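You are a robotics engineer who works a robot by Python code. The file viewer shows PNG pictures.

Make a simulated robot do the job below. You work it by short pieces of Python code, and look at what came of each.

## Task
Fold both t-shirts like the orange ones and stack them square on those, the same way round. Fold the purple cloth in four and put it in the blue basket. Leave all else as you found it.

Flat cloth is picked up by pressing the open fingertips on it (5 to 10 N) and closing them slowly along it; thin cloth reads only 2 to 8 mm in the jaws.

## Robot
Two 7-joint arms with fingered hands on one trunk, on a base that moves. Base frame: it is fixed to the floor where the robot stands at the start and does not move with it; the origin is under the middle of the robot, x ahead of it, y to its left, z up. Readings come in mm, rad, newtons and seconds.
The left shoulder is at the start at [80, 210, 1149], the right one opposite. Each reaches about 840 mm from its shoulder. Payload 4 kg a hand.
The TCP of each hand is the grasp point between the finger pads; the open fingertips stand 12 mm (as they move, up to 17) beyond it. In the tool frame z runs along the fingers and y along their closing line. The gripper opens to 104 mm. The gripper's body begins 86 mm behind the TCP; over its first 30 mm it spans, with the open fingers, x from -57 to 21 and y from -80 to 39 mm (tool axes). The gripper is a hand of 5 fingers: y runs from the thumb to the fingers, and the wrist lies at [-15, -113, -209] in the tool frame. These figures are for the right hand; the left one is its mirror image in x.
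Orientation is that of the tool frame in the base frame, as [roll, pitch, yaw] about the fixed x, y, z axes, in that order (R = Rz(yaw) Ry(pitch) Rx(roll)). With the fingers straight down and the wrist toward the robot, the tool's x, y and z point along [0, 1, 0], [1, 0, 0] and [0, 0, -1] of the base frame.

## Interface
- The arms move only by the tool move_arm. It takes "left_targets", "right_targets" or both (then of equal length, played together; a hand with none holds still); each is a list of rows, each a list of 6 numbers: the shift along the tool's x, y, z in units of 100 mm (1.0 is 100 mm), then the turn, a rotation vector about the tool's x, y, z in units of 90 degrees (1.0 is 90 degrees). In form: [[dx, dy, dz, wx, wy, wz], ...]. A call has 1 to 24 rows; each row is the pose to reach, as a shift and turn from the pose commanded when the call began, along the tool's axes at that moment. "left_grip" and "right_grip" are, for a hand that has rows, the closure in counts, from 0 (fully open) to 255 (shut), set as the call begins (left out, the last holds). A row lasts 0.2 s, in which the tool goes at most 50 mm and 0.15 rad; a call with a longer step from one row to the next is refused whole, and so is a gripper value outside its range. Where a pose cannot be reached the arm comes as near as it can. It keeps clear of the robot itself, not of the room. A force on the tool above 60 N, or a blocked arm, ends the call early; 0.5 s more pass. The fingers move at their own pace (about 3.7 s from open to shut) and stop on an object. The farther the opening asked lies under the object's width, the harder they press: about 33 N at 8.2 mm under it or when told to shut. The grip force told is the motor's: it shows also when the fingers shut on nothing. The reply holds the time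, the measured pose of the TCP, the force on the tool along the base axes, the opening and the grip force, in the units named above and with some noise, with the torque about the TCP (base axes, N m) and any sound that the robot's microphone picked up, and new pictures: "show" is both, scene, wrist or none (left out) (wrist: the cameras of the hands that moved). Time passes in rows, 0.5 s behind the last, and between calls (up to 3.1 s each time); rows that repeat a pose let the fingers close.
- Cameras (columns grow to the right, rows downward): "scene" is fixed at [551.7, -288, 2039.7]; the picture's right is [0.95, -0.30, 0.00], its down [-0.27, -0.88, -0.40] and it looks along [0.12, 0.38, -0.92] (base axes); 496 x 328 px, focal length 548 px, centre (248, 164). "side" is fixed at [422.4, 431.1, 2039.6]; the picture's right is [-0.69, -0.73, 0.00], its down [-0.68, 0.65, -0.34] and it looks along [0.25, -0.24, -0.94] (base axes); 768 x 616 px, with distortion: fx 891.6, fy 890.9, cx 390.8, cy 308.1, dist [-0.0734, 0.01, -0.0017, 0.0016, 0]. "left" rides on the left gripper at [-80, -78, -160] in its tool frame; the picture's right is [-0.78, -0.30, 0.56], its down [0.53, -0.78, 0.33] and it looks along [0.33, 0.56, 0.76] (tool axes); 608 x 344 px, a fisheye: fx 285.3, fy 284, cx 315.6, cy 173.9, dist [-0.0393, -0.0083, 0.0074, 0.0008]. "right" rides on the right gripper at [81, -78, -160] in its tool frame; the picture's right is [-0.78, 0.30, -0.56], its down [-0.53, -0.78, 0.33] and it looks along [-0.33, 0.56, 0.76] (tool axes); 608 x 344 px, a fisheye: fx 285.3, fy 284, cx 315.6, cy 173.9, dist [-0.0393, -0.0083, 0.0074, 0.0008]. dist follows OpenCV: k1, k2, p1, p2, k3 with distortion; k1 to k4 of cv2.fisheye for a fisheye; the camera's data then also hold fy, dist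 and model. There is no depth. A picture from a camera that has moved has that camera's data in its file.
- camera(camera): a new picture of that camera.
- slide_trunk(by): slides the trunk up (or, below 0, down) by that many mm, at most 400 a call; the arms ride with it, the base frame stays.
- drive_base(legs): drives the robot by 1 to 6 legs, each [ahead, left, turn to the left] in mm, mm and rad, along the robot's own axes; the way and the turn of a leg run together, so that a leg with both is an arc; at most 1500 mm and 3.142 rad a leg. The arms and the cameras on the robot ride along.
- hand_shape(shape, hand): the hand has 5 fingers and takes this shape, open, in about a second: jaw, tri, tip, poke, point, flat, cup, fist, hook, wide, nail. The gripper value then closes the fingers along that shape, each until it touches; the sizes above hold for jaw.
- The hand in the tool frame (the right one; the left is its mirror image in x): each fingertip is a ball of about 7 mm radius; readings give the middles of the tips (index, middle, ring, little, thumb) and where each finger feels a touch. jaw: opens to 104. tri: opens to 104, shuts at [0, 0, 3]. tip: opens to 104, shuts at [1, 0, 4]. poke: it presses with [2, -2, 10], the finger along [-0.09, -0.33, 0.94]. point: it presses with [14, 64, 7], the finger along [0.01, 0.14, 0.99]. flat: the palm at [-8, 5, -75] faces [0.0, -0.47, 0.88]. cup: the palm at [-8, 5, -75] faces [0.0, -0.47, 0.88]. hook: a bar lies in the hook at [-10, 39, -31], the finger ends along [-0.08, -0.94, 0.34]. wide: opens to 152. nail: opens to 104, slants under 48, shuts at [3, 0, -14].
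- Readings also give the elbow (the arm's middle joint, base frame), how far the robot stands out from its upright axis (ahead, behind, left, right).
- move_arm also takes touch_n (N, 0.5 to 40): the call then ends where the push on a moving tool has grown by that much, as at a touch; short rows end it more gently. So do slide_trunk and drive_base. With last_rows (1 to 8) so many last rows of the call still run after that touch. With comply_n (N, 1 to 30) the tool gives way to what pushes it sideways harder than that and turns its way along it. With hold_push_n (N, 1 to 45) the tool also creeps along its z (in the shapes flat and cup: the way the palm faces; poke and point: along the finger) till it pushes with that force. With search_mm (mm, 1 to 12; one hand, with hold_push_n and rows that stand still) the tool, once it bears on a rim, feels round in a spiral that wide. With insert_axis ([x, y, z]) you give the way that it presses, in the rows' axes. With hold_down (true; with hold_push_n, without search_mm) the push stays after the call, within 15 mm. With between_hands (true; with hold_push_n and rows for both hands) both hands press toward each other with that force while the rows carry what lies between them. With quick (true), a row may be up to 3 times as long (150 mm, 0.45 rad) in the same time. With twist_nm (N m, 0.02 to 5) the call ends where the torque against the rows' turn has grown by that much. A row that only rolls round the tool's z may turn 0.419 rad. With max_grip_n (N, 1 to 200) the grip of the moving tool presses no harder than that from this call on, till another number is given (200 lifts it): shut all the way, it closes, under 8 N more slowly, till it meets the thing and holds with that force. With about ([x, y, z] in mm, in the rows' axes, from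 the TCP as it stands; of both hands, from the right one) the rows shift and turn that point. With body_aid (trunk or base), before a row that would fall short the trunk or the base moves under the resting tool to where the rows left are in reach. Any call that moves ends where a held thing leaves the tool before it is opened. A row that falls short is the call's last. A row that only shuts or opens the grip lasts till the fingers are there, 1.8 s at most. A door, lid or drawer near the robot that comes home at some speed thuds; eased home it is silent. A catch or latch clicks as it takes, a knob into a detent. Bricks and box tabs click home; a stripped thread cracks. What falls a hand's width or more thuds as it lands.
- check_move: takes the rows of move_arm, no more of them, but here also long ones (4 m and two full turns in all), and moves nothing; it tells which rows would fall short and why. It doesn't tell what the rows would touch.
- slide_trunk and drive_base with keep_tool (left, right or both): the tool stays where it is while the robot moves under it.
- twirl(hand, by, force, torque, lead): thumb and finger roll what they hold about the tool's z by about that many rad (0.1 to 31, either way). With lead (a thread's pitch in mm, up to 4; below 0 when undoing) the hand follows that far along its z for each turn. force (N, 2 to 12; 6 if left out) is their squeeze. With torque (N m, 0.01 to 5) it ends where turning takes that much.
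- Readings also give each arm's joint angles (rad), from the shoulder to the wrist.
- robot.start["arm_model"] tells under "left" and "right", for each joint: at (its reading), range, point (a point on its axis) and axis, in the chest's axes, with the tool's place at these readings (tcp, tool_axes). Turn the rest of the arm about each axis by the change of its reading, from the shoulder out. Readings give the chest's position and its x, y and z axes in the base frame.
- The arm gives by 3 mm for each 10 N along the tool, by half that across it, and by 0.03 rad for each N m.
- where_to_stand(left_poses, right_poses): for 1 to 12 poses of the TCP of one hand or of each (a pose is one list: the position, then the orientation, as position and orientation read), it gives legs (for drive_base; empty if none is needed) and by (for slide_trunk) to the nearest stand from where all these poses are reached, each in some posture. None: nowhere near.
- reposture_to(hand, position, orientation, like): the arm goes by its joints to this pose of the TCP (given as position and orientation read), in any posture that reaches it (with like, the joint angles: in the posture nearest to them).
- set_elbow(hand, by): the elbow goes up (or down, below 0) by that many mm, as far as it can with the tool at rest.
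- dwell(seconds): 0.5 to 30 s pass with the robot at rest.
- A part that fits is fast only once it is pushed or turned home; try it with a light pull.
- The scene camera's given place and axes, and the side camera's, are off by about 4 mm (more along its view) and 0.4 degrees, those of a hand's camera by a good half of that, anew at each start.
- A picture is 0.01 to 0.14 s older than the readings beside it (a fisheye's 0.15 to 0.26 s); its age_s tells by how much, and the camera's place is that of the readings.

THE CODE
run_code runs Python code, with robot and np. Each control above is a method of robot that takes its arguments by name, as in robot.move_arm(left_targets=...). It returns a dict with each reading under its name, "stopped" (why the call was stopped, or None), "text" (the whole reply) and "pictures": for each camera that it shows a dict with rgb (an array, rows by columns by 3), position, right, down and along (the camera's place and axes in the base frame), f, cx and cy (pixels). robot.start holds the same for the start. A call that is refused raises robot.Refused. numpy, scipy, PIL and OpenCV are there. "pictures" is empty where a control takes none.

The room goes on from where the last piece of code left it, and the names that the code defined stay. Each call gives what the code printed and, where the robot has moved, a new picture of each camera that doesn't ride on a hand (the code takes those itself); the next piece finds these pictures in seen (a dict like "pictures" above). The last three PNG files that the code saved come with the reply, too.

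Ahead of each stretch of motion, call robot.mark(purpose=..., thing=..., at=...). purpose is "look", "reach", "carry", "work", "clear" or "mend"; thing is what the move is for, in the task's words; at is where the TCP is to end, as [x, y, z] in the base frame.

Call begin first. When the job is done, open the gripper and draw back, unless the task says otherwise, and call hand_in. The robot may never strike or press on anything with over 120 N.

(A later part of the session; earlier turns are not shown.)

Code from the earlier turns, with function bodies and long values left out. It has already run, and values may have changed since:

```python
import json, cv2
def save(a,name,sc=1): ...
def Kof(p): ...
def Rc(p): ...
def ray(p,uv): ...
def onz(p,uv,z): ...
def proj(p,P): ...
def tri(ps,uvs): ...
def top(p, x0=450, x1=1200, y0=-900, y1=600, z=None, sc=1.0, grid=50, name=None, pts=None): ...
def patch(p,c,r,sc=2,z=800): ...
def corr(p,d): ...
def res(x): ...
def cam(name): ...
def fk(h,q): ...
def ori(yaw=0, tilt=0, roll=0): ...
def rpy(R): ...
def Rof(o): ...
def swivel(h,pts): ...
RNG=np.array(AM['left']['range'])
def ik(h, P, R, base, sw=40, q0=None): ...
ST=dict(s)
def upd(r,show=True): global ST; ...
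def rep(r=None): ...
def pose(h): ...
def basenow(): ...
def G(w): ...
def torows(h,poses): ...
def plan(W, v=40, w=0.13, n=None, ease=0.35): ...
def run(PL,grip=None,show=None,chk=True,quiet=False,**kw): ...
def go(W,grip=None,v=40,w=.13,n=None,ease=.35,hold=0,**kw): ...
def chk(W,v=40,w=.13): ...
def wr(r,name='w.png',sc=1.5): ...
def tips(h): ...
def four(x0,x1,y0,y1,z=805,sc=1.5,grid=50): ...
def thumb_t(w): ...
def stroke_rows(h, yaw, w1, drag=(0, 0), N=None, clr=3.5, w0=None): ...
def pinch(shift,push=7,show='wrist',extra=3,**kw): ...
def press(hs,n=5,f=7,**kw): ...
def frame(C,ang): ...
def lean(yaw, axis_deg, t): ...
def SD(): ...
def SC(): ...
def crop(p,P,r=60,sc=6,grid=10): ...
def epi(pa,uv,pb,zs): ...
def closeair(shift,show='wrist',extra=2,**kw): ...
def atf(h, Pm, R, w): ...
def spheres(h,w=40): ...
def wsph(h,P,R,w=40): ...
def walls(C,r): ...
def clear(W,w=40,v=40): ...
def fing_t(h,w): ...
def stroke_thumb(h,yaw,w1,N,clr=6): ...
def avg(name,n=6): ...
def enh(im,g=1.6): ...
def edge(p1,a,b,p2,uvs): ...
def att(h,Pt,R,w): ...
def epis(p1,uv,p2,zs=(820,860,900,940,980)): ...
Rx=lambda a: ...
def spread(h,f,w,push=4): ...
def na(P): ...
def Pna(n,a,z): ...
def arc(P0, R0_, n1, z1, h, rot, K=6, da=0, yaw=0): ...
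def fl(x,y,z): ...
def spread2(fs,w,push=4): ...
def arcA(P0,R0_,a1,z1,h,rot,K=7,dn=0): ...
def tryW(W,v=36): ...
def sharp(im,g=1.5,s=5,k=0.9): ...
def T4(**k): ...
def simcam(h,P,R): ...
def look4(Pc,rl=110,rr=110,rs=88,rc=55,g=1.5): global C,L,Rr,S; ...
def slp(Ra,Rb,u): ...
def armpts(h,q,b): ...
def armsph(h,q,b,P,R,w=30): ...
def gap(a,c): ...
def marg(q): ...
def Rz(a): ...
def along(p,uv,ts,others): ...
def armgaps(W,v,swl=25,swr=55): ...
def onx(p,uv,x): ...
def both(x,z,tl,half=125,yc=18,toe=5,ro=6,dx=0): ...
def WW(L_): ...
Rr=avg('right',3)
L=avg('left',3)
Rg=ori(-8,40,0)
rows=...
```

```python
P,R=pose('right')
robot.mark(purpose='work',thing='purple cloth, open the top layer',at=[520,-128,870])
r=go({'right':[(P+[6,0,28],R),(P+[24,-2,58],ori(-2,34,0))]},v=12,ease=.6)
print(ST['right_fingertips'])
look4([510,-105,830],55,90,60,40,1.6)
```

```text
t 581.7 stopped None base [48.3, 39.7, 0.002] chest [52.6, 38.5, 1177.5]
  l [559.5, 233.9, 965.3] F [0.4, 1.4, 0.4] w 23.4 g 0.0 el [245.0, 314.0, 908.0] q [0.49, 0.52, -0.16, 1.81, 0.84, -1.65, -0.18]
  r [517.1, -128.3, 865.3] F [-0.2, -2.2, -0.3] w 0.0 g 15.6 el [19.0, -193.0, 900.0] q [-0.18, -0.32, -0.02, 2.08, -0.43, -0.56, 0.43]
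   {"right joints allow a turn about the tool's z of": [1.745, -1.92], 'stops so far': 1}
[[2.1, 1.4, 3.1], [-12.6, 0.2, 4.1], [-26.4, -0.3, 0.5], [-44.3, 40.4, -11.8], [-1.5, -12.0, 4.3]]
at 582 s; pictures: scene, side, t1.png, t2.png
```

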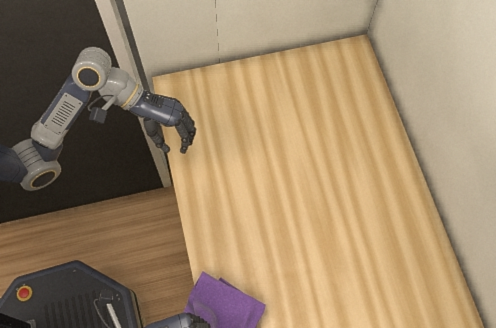

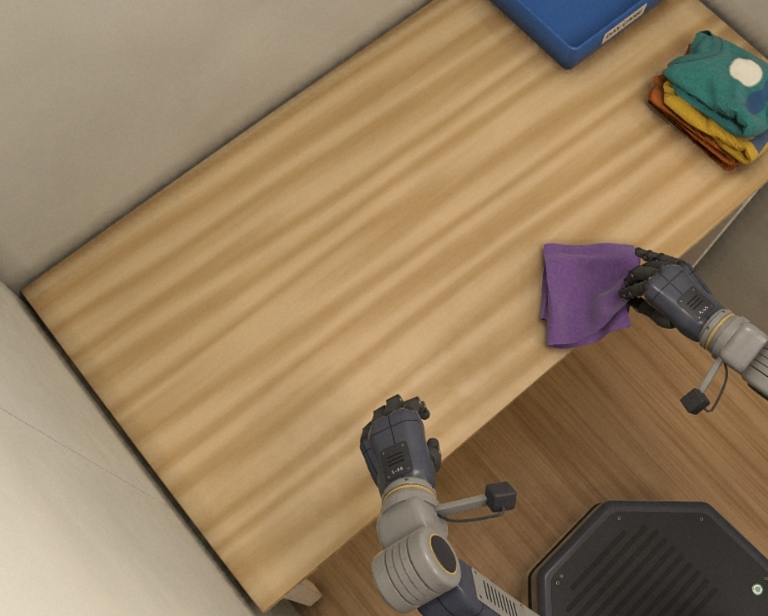

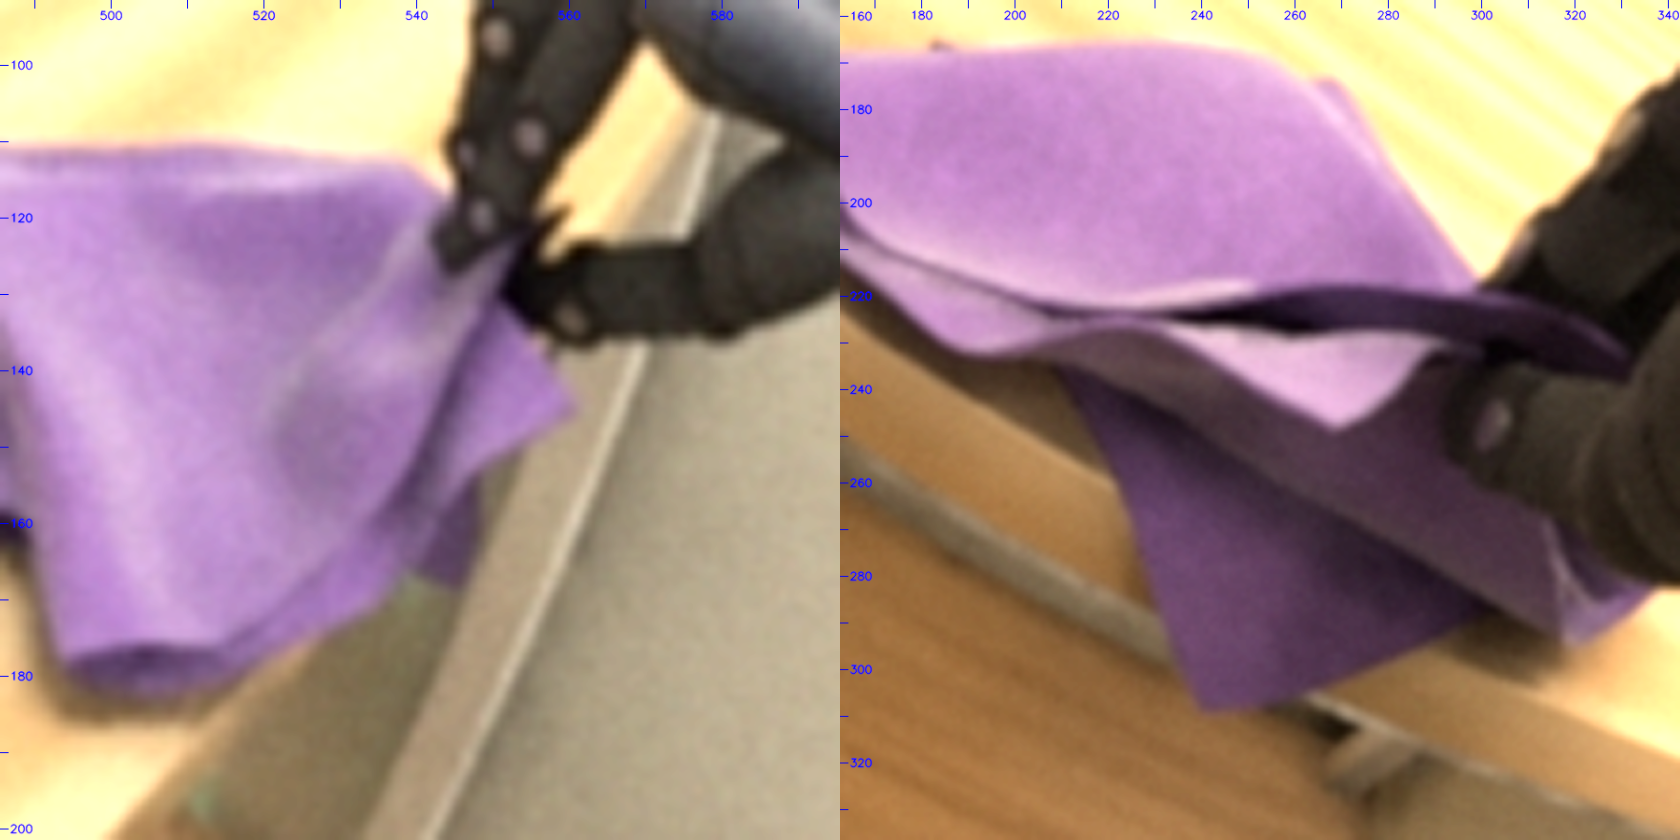

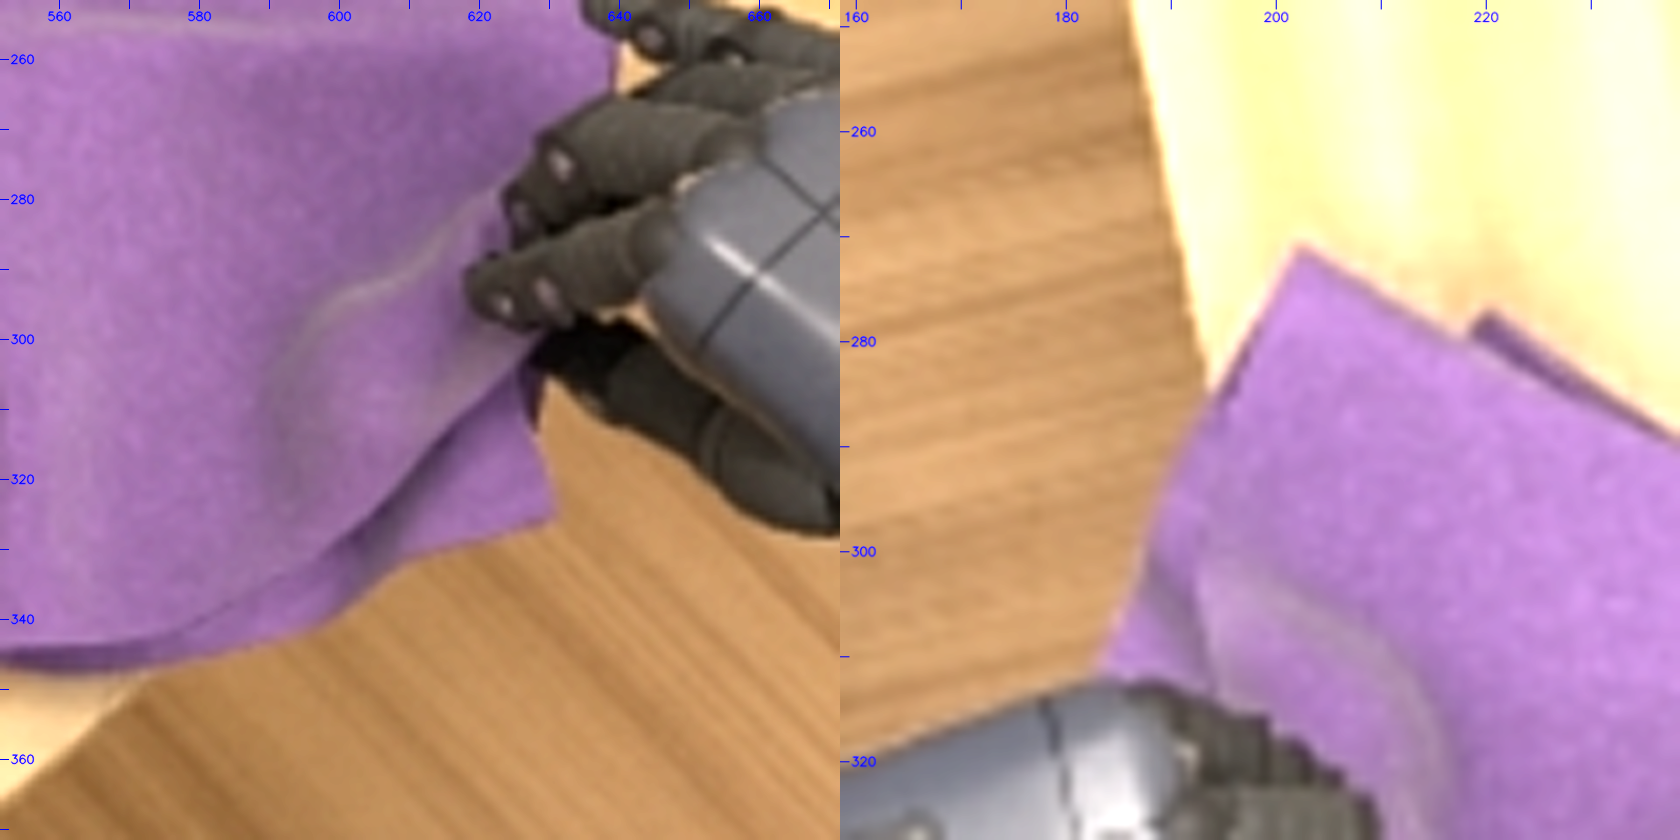

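```python
import inspect
look4([520,-110,830],rl=110,rr=150,rs=110,rc=70)
save(np.hstack([cv2.resize(enh(L['rgb'],1.3),None,fx=1.4,fy=1.4),cv2.resize(enh(Rr['rgb'],1.3),None,fx=1.4,fy=1.4)]),'t3.png')
print(pose('right'),pose('left'),basenow())
```

```text
(array([ 517.1, -128.3,  865.3]), array([[ 0.034,  0.827,  0.561],
       [ 0.999, -0.025, -0.024],
       [-0.006,  0.561, -0.828]])) (array([559.5, 233.9, 965.3]), array([[ 0.36 ,  0.931,  0.066],
       [ 0.858, -0.302, -0.415],
       [-0.366,  0.206, -0.907]])) (48.3, 39.7, 0.002, 1177.5)
at 582 s; pictures: t1.png, t2.png, t3.png
```

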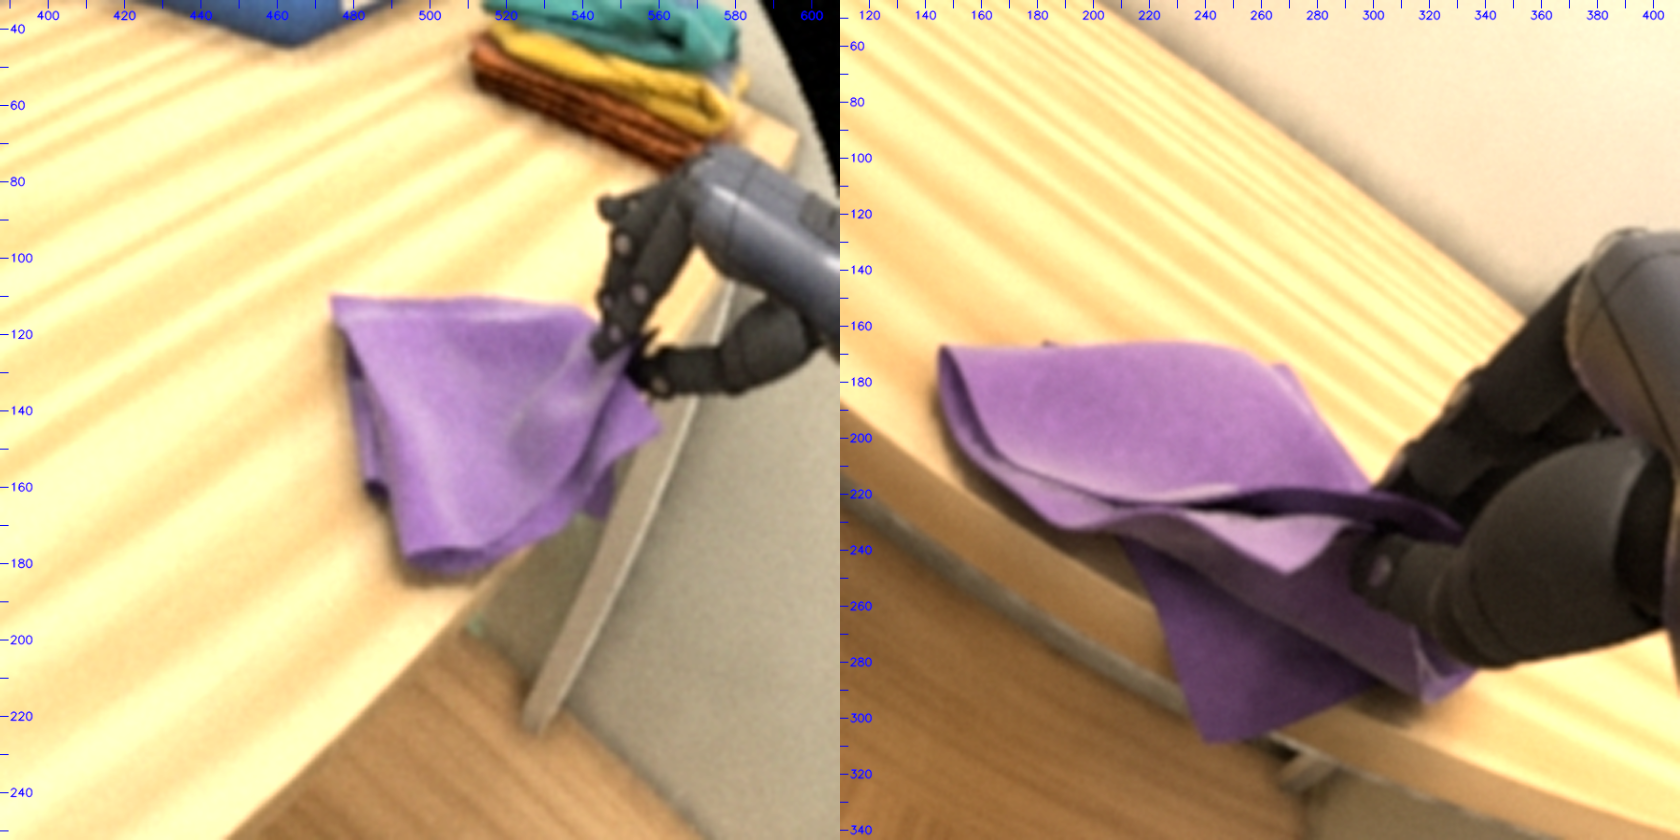

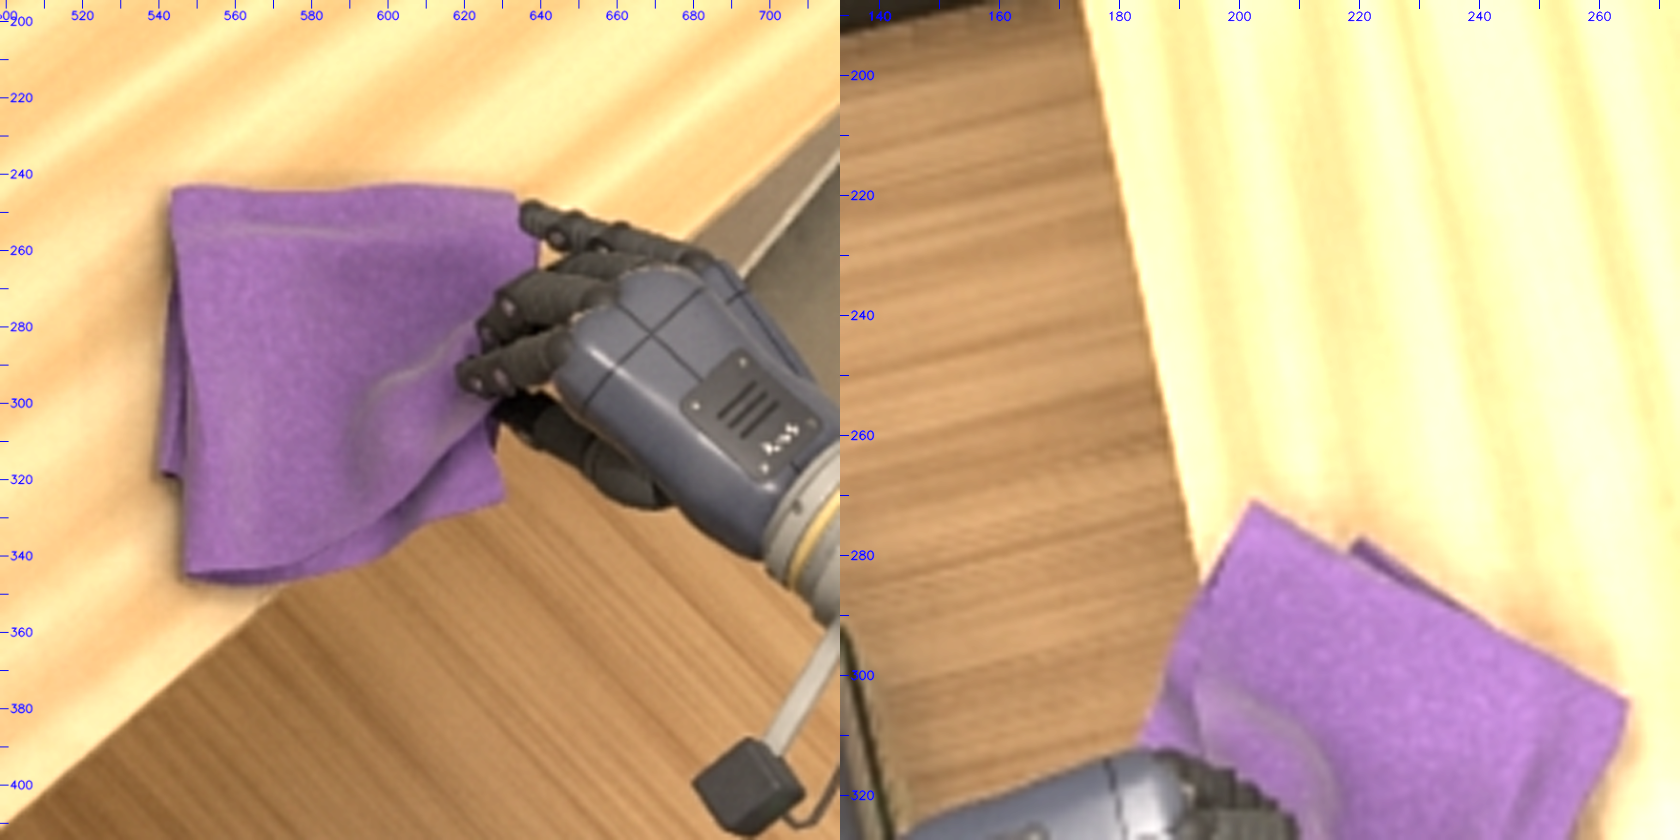

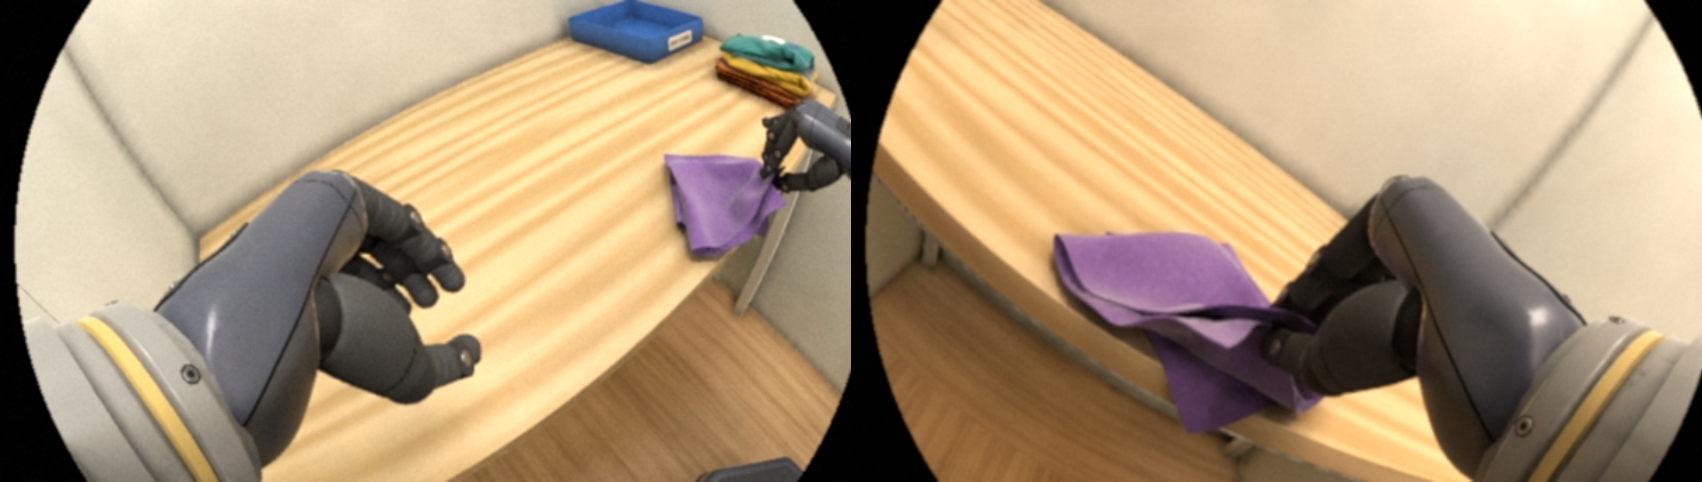

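```python
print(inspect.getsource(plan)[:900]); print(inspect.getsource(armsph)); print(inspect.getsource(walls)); print(RNG)
print({k:ST[k] for k in ST if 'joint' in k or 'stand' in k or 'out' in k})
def facing(s,z,tl,d=-1,xn=507,xf=760,far='right',ro=8,yc=0):
    # s: coordinate along fold direction d (y=yc+d*s); tl>0: fingers point along the fold direction
    y=yc+d*s
    # left heading -90: tilt>0 points to -y ; right heading +90: tilt>0 points to +y
    tL=tl*(-d);tR=tl*d
    if far=='right': return {'left':(np.array([xn,y,z],float),ori(-90,tL,ro)),'right':(np.array([xf,y,z],float),ori(90,tR,ro))}
    return {'left':(np.array([xf,y,z],float),ori(-90,tL,-ro)),'right':(np.array([xn,y,z],float),ori(90,tR,-ro))}
seq=[(110,1114,10),(80,1066,10),(-10,975,10),(-105,885,10),(-55,905,0),(5,888,-13),(45,845,-23),(74,823,-27),(110,870,-27)]
for far in('right','left'):
  for d in(-1,1):
    for bx in(120,180):
      b=(bx,40,0,1178);res=[]
      for h in('left','right'):
        best=None
        for sw in(30,50,70,90):
            q=None;o=[]
            for s,z,tl in seq:
                P,R=facing(s,z,tl,d,far=far,yc=20)[h]
                q,e,el,sv=ik(h,P,R,b,sw,q);o.append((e,marg(q),el[1]))
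            o=np.array(o);sc=(round(o[:,0].max(),1),round(o[:,1].min(),2),int(np.abs(o[:,2]).max()),sw)
            if best is None or (sc[0],-sc[1])<(best[0],-best[1]):best=sc
        res.append(best)
      print(far,d,bx,res)
```

```text
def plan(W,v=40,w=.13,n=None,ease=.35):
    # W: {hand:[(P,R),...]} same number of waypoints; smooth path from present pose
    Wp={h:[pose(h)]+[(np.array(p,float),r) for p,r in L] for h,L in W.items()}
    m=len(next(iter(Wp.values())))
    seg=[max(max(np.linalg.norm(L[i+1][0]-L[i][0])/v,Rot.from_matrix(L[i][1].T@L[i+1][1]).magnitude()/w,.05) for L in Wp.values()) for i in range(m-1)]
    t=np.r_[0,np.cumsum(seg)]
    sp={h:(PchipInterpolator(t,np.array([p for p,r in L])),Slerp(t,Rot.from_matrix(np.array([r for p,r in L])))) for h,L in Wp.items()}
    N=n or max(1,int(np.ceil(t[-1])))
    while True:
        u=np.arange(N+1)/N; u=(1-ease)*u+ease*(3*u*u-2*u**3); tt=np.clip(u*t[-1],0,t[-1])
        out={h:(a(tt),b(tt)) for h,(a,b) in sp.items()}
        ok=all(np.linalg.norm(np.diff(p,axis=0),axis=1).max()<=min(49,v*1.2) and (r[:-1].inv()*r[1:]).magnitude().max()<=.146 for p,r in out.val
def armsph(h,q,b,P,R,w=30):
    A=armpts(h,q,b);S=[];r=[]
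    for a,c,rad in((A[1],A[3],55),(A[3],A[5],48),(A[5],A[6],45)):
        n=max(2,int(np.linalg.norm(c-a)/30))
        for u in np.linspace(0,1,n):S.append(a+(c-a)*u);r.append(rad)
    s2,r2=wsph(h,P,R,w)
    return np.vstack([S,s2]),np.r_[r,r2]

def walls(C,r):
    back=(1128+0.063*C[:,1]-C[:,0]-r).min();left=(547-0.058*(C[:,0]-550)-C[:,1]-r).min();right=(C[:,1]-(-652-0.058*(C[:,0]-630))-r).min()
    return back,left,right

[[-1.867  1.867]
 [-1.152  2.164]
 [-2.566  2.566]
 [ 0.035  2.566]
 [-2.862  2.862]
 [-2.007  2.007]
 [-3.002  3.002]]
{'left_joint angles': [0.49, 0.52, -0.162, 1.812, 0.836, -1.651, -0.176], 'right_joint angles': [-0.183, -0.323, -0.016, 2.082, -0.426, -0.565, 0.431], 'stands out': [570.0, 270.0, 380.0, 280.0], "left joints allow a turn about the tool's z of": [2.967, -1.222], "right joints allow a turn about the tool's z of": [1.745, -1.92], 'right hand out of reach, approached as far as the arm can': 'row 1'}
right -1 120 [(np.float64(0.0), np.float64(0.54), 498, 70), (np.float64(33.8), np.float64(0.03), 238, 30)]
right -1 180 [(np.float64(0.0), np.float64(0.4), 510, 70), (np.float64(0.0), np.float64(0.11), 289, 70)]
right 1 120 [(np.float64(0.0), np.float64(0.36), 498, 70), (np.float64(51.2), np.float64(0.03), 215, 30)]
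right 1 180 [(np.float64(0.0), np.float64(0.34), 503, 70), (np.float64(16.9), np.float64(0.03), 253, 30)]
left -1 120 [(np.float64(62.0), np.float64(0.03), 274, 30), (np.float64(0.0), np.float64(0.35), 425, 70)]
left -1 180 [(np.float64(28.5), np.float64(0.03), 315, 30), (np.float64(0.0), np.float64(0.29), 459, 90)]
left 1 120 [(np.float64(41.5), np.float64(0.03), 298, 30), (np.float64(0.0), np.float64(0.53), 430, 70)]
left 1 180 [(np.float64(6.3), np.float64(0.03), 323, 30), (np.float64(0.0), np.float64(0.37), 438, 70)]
at 582 s; pictures: none, as the robot has not moved
```

```python
W={'right':[(np.array([545,-120,950.]),ori(-2,30,0)),(np.array([595,-100,1090.]),ori(0,20,0)),(np.array([625,-85,1200.]),ori(0,10,0))]}
chk(W);clear(W)
robot.mark(purpose='mend',thing='purple cloth',at=[625,-85,1200])
r=go(W,v=32,hold=2)
look4([620,-85,1030],rl=150,rr=170,rs=130,rc=80)
save(np.hstack([cv2.resize(enh(L['rgb'],1.3),None,fx=1.4,fy=1.4),cv2.resize(enh(Rr['rgb'],1.3),None,fx=1.4,fy=1.4)]),'t3.png')
```

```text
9 every row is in reach
right fingertips at the last pose, as now bent (base frame): [[626.0, -84.0, 1198.0], [625.0, -98.0, 1197.0], [624.0, -113.0, 1201.0], [663.0, -129.0, 1220.0], [613.0, -87.0, 1195.0]]
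hand-hand [284, 263, 246, 235, 233, 242, 258, 279, 299] walls b/l/r [451. 127. 443.]
t 584.8 stopped None base [48.3, 39.7, 0.002] chest [53.9, 38.5, 1178.1]
  l [559.6, 233.8, 965.2] F [-1.0, 1.5, 1.1] w 23.4 g 0.1 el [244.0, 313.0, 908.0] q [0.49, 0.52, -0.16, 1.82, 0.84, -1.65, -0.18]
  r [625.0, -85.8, 1200.4] F [-0.4, 0.1, -1.1] w 0.0 g 16.0 el [402.0, -69.0, 1097.0] q [-0.35, 1.36, 0.18, 1.52, -0.38, -2.01, -0.09]
   {"right joints allow a turn about the tool's z of": [1.571, -1.047], 'stops so far': 1}
at 586 s; pictures: scene, side, t1.png, t2.png, t3.png
```

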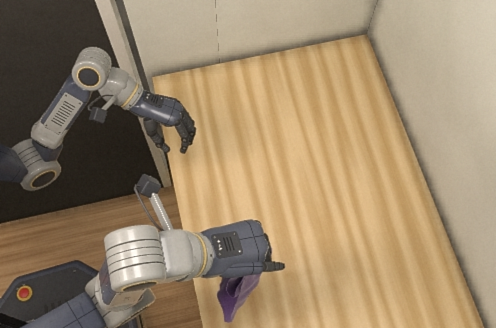

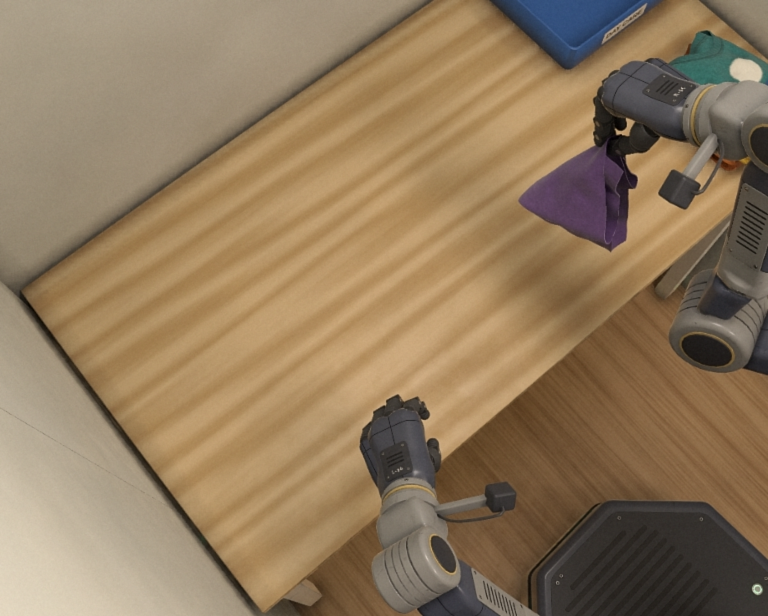

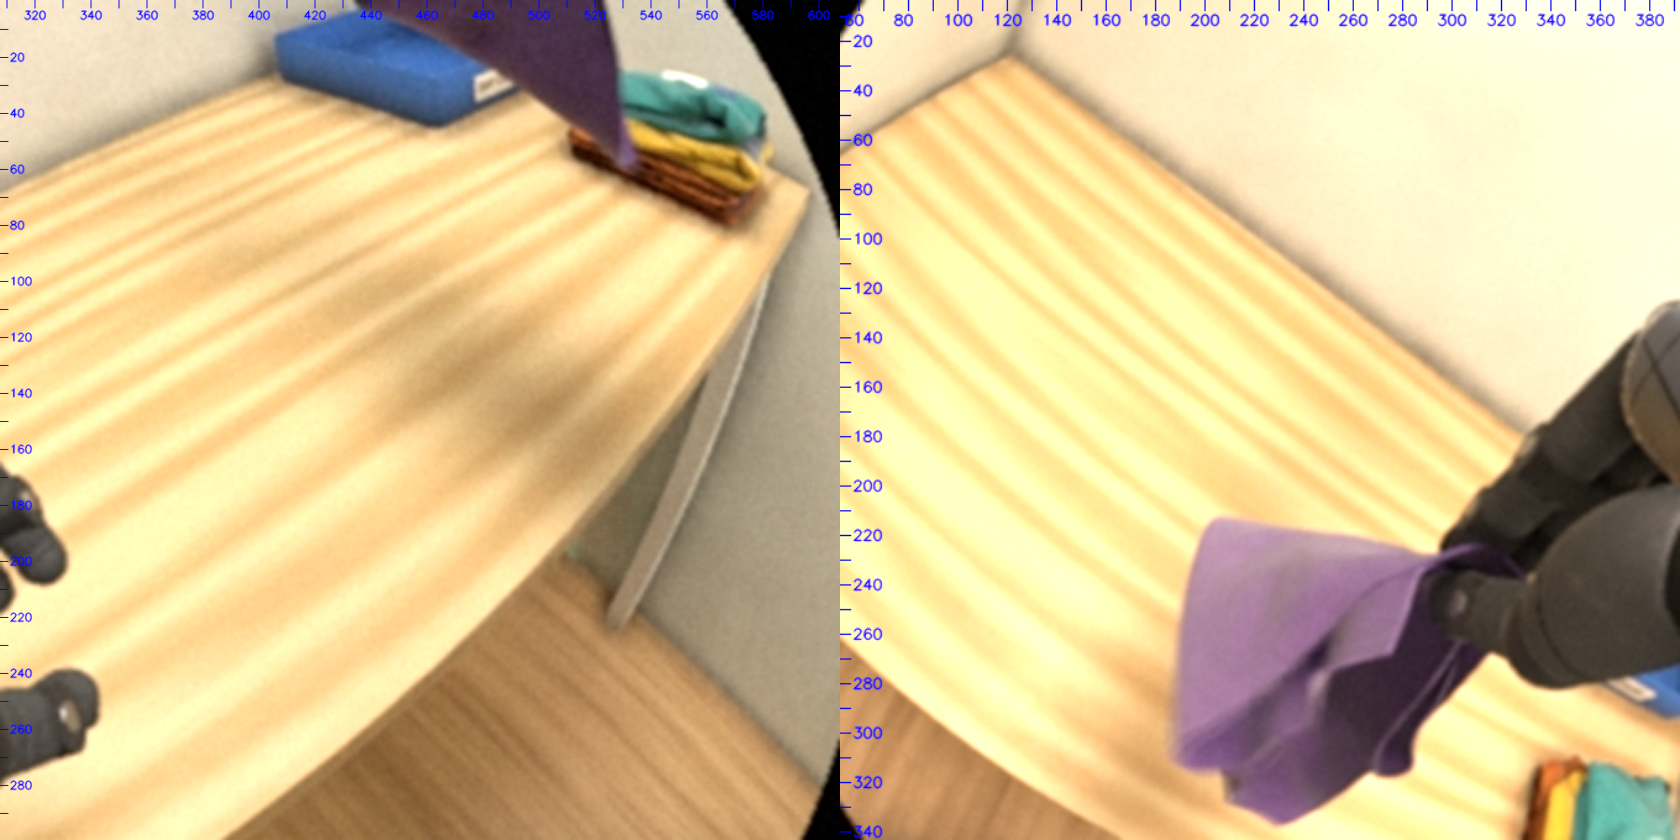

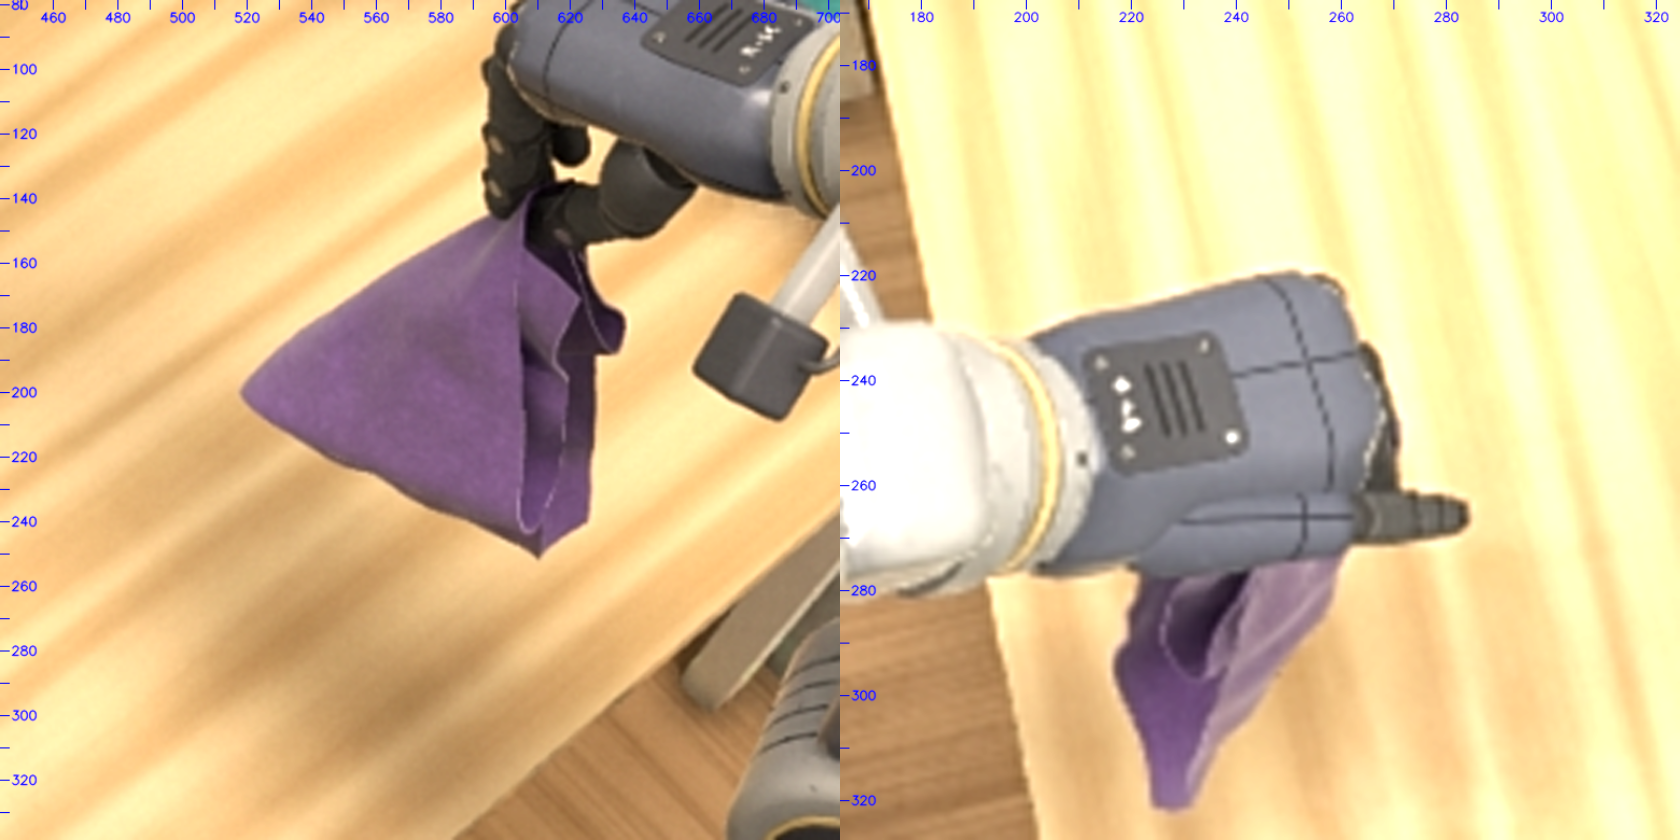

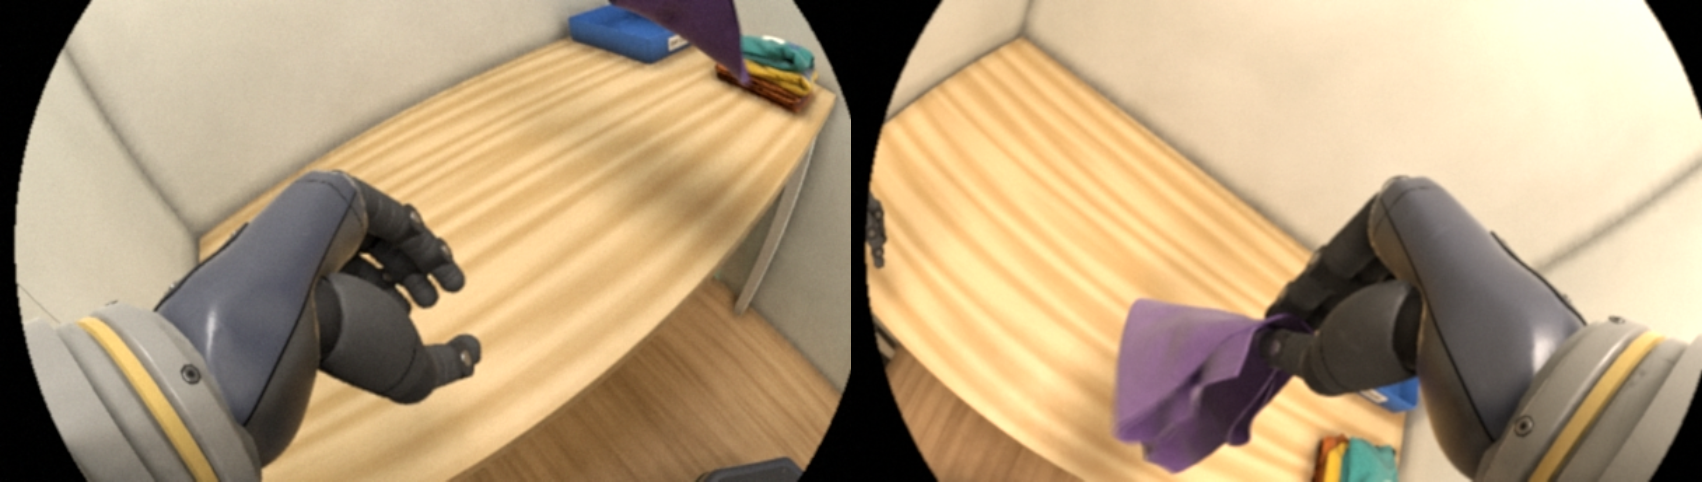

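```python
L=avg('left',3);Rr=avg('right',3);S=avg('side',4);C=avg('scene',5)
def cuv(p,u,v,r,g=1.6,size=840,grid=10):
    H,W=p['rgb'].shape[:2];sc=size/(2*r)
    u0=int(np.clip(u-r,0,W-2*r));v0=int(np.clip(v-r,0,H-2*r))
    im=cv2.resize(enh(p['rgb'][v0:v0+2*r,u0:u0+2*r],g),(size,size),interpolation=cv2.INTER_CUBIC)
    for a in range((u0//grid+1)*grid,u0+2*r,grid):
        c=int((a-u0+.5)*sc);cv2.line(im,(c,0),(c,8),(0,0,255),1)
        if a%(2*grid)==0: cv2.putText(im,str(a),(c-12,20),0,.45,(0,0,255),1,cv2.LINE_AA)
    for a in range((v0//grid+1)*grid,v0+2*r,grid):
        c=int((a-v0+.5)*sc);cv2.line(im,(0,c),(8,c),(0,0,255),1)
        if a%(2*grid)==0: cv2.putText(im,str(a),(10,c+4),0,.45,(0,0,255),1,cv2.LINE_AA)
    return im
save(np.hstack([cuv(S,580,195,70,1.9),cuv(Rr,250,272,72,1.7)]),'t1.png')
save(np.hstack([cuv(L,490,60,60,1.8),cuv(C,235,290,36,1.5)]),'t2.png')
```

```text
at 586 s; pictures: t1.png, t2.png
```

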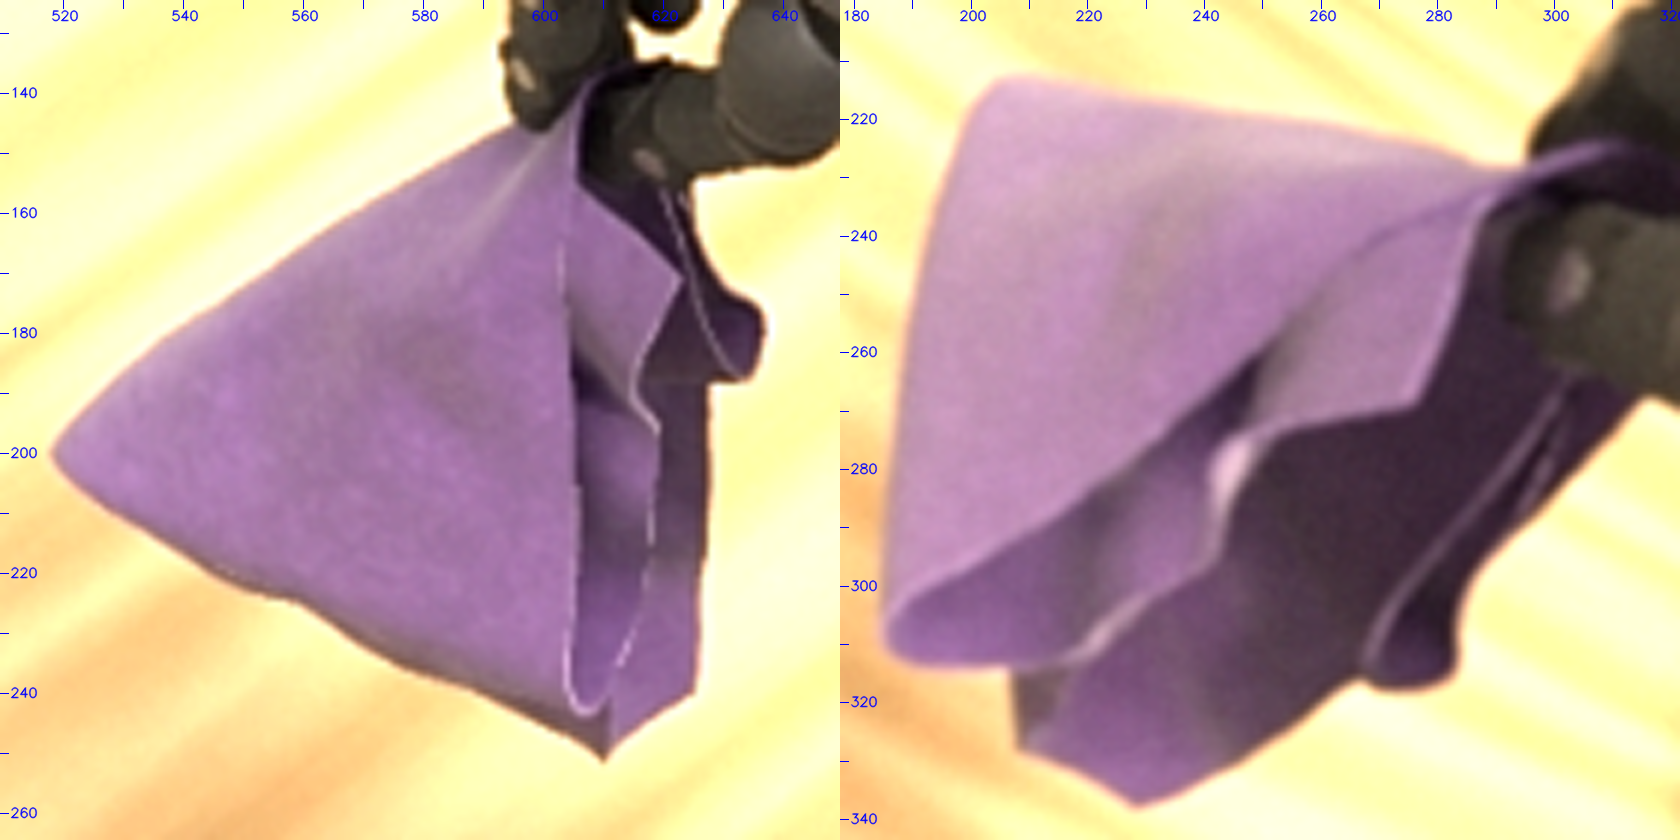

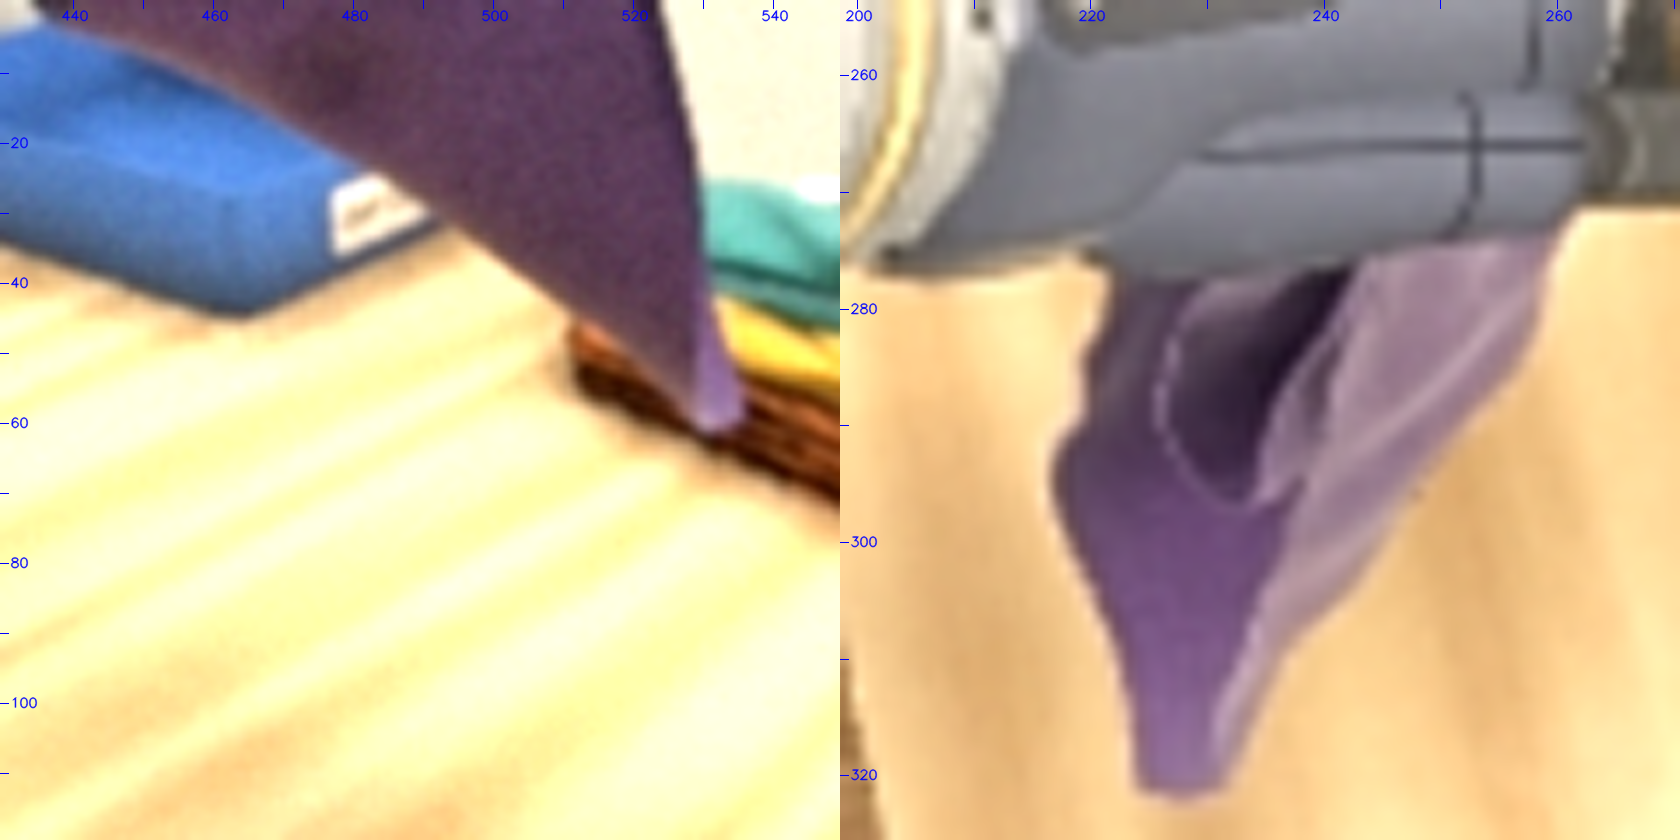

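```python
def T5(**k):
    ps={'L':L,'R':Rr,'S':S,'C':C}
    X,e=tri([ps[a] for a in k],list(k.values()));print(k,X.round(0),np.round(e,1),'to right grip',np.linalg.norm(X-pose('right')[0]).round(0),{a:proj(p,X)[0].round(0).tolist() for a,p in ps.items() if a not in k});return X
apex=T5(S=(518,200),R=(205,213));tube=T5(S=(607,243),R=(187,311));P2=T5(S=(623,170),R=(276,269))
b1=T5(S=(610,251),R=(208,328));b2=T5(S=(625,240),R=(228,338));lp=T5(S=(634,188),R=(270,317))
T5(S=(610,251),L=(529,61));T5(S=(625,240),L=(536,59));T5(L=(531,61),C=(227,322))
print(np.linalg.norm(apex-b1),np.linalg.norm(apex-b2),np.linalg.norm(apex-tube),np.linalg.norm(apex-lp),np.linalg.norm(apex-P2))
```

```text
{'S': (518, 200), 'R': (205, 213)} [ 671.  -32. 1051.] [1.5 1.5] to right grip 165.0 {'L': [428.0, -13.0], 'C': [264.0, 236.0]}
{'S': (607, 243), 'R': (187, 311)} [ 553.  -49. 1092.] [0.2 0.2] to right grip 136.0 {'L': [520.0, -33.0], 'C': [203.0, 258.0]}
{'S': (623, 170), 'R': (276, 269)} [ 581.  -67. 1207.] [0.1 0.1] to right grip 48.0 {'L': [485.0, -132.0], 'C': [219.0, 246.0]}
{'S': (610, 251), 'R': (208, 328)} [ 559. -103.  974.] [0.3 0.3] to right grip 236.0 {'L': [529.0, 51.0], 'C': [218.0, 298.0]}
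{'S': (625, 240), 'R': (228, 338)} [ 558. -140.  953.] [0.5 0.5] to right grip 262.0 {'L': [536.0, 57.0], 'C': [223.0, 319.0]}
{'S': (634, 188), 'R': (270, 317)} [ 576. -118. 1108.] [1. 1.] to right grip 109.0 {'L': [519.0, -50.0], 'C': [227.0, 290.0]}
{'S': (610, 251), 'L': (529, 61)} [ 561. -113.  955.] [0.2 0.2] to right grip 255.0 {'R': [211.0, 330.0], 'C': [221.0, 305.0]}
{'S': (625, 240), 'L': (536, 59)} [ 558. -142.  949.] [0. 0.] to right grip 266.0 {'R': [228.0, 339.0], 'C': [224.0, 320.0]}
{'L': (531, 61), 'C': (227, 322)} [ 565. -145.  941.] [1.8 1.8] to right grip 273.0 {'R': [230.0, 335.0], 'S': [621.0, 237.0]}
153.73713030055757 184.3450037958043 126.6277182794509 140.47450857810654 183.15275053709829
at 586 s; pictures: none, as the robot has not moved
```

```python
Rr=avg('right',12);S=avg('side',10);C=avg('scene',16);L=avg('left',8)
def logv(p,u,v,r,size=840,lo=15,hi=170):
    q=dict(p);g=p['rgb'].astype(float).mean(2);g=np.clip((np.log(np.maximum(g,1))-np.log(lo))/(np.log(hi)-np.log(lo)),0,1)*255
    q['rgb']=np.dstack([g]*3).astype(np.uint8);return cuv(q,u,v,r,1.0,size)
save(np.hstack([logv(Rr,262,284,60,lo=14,hi=120),logv(S,610,205,52,lo=14,hi=120)]),'t1.png')
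save(np.hstack([logv(C,237,298,28,lo=20,hi=150),logv(L,495,45,45,lo=14,hi=120)]),'t2.png')
```

```text
at 586 s; pictures: t1.png, t2.png
```

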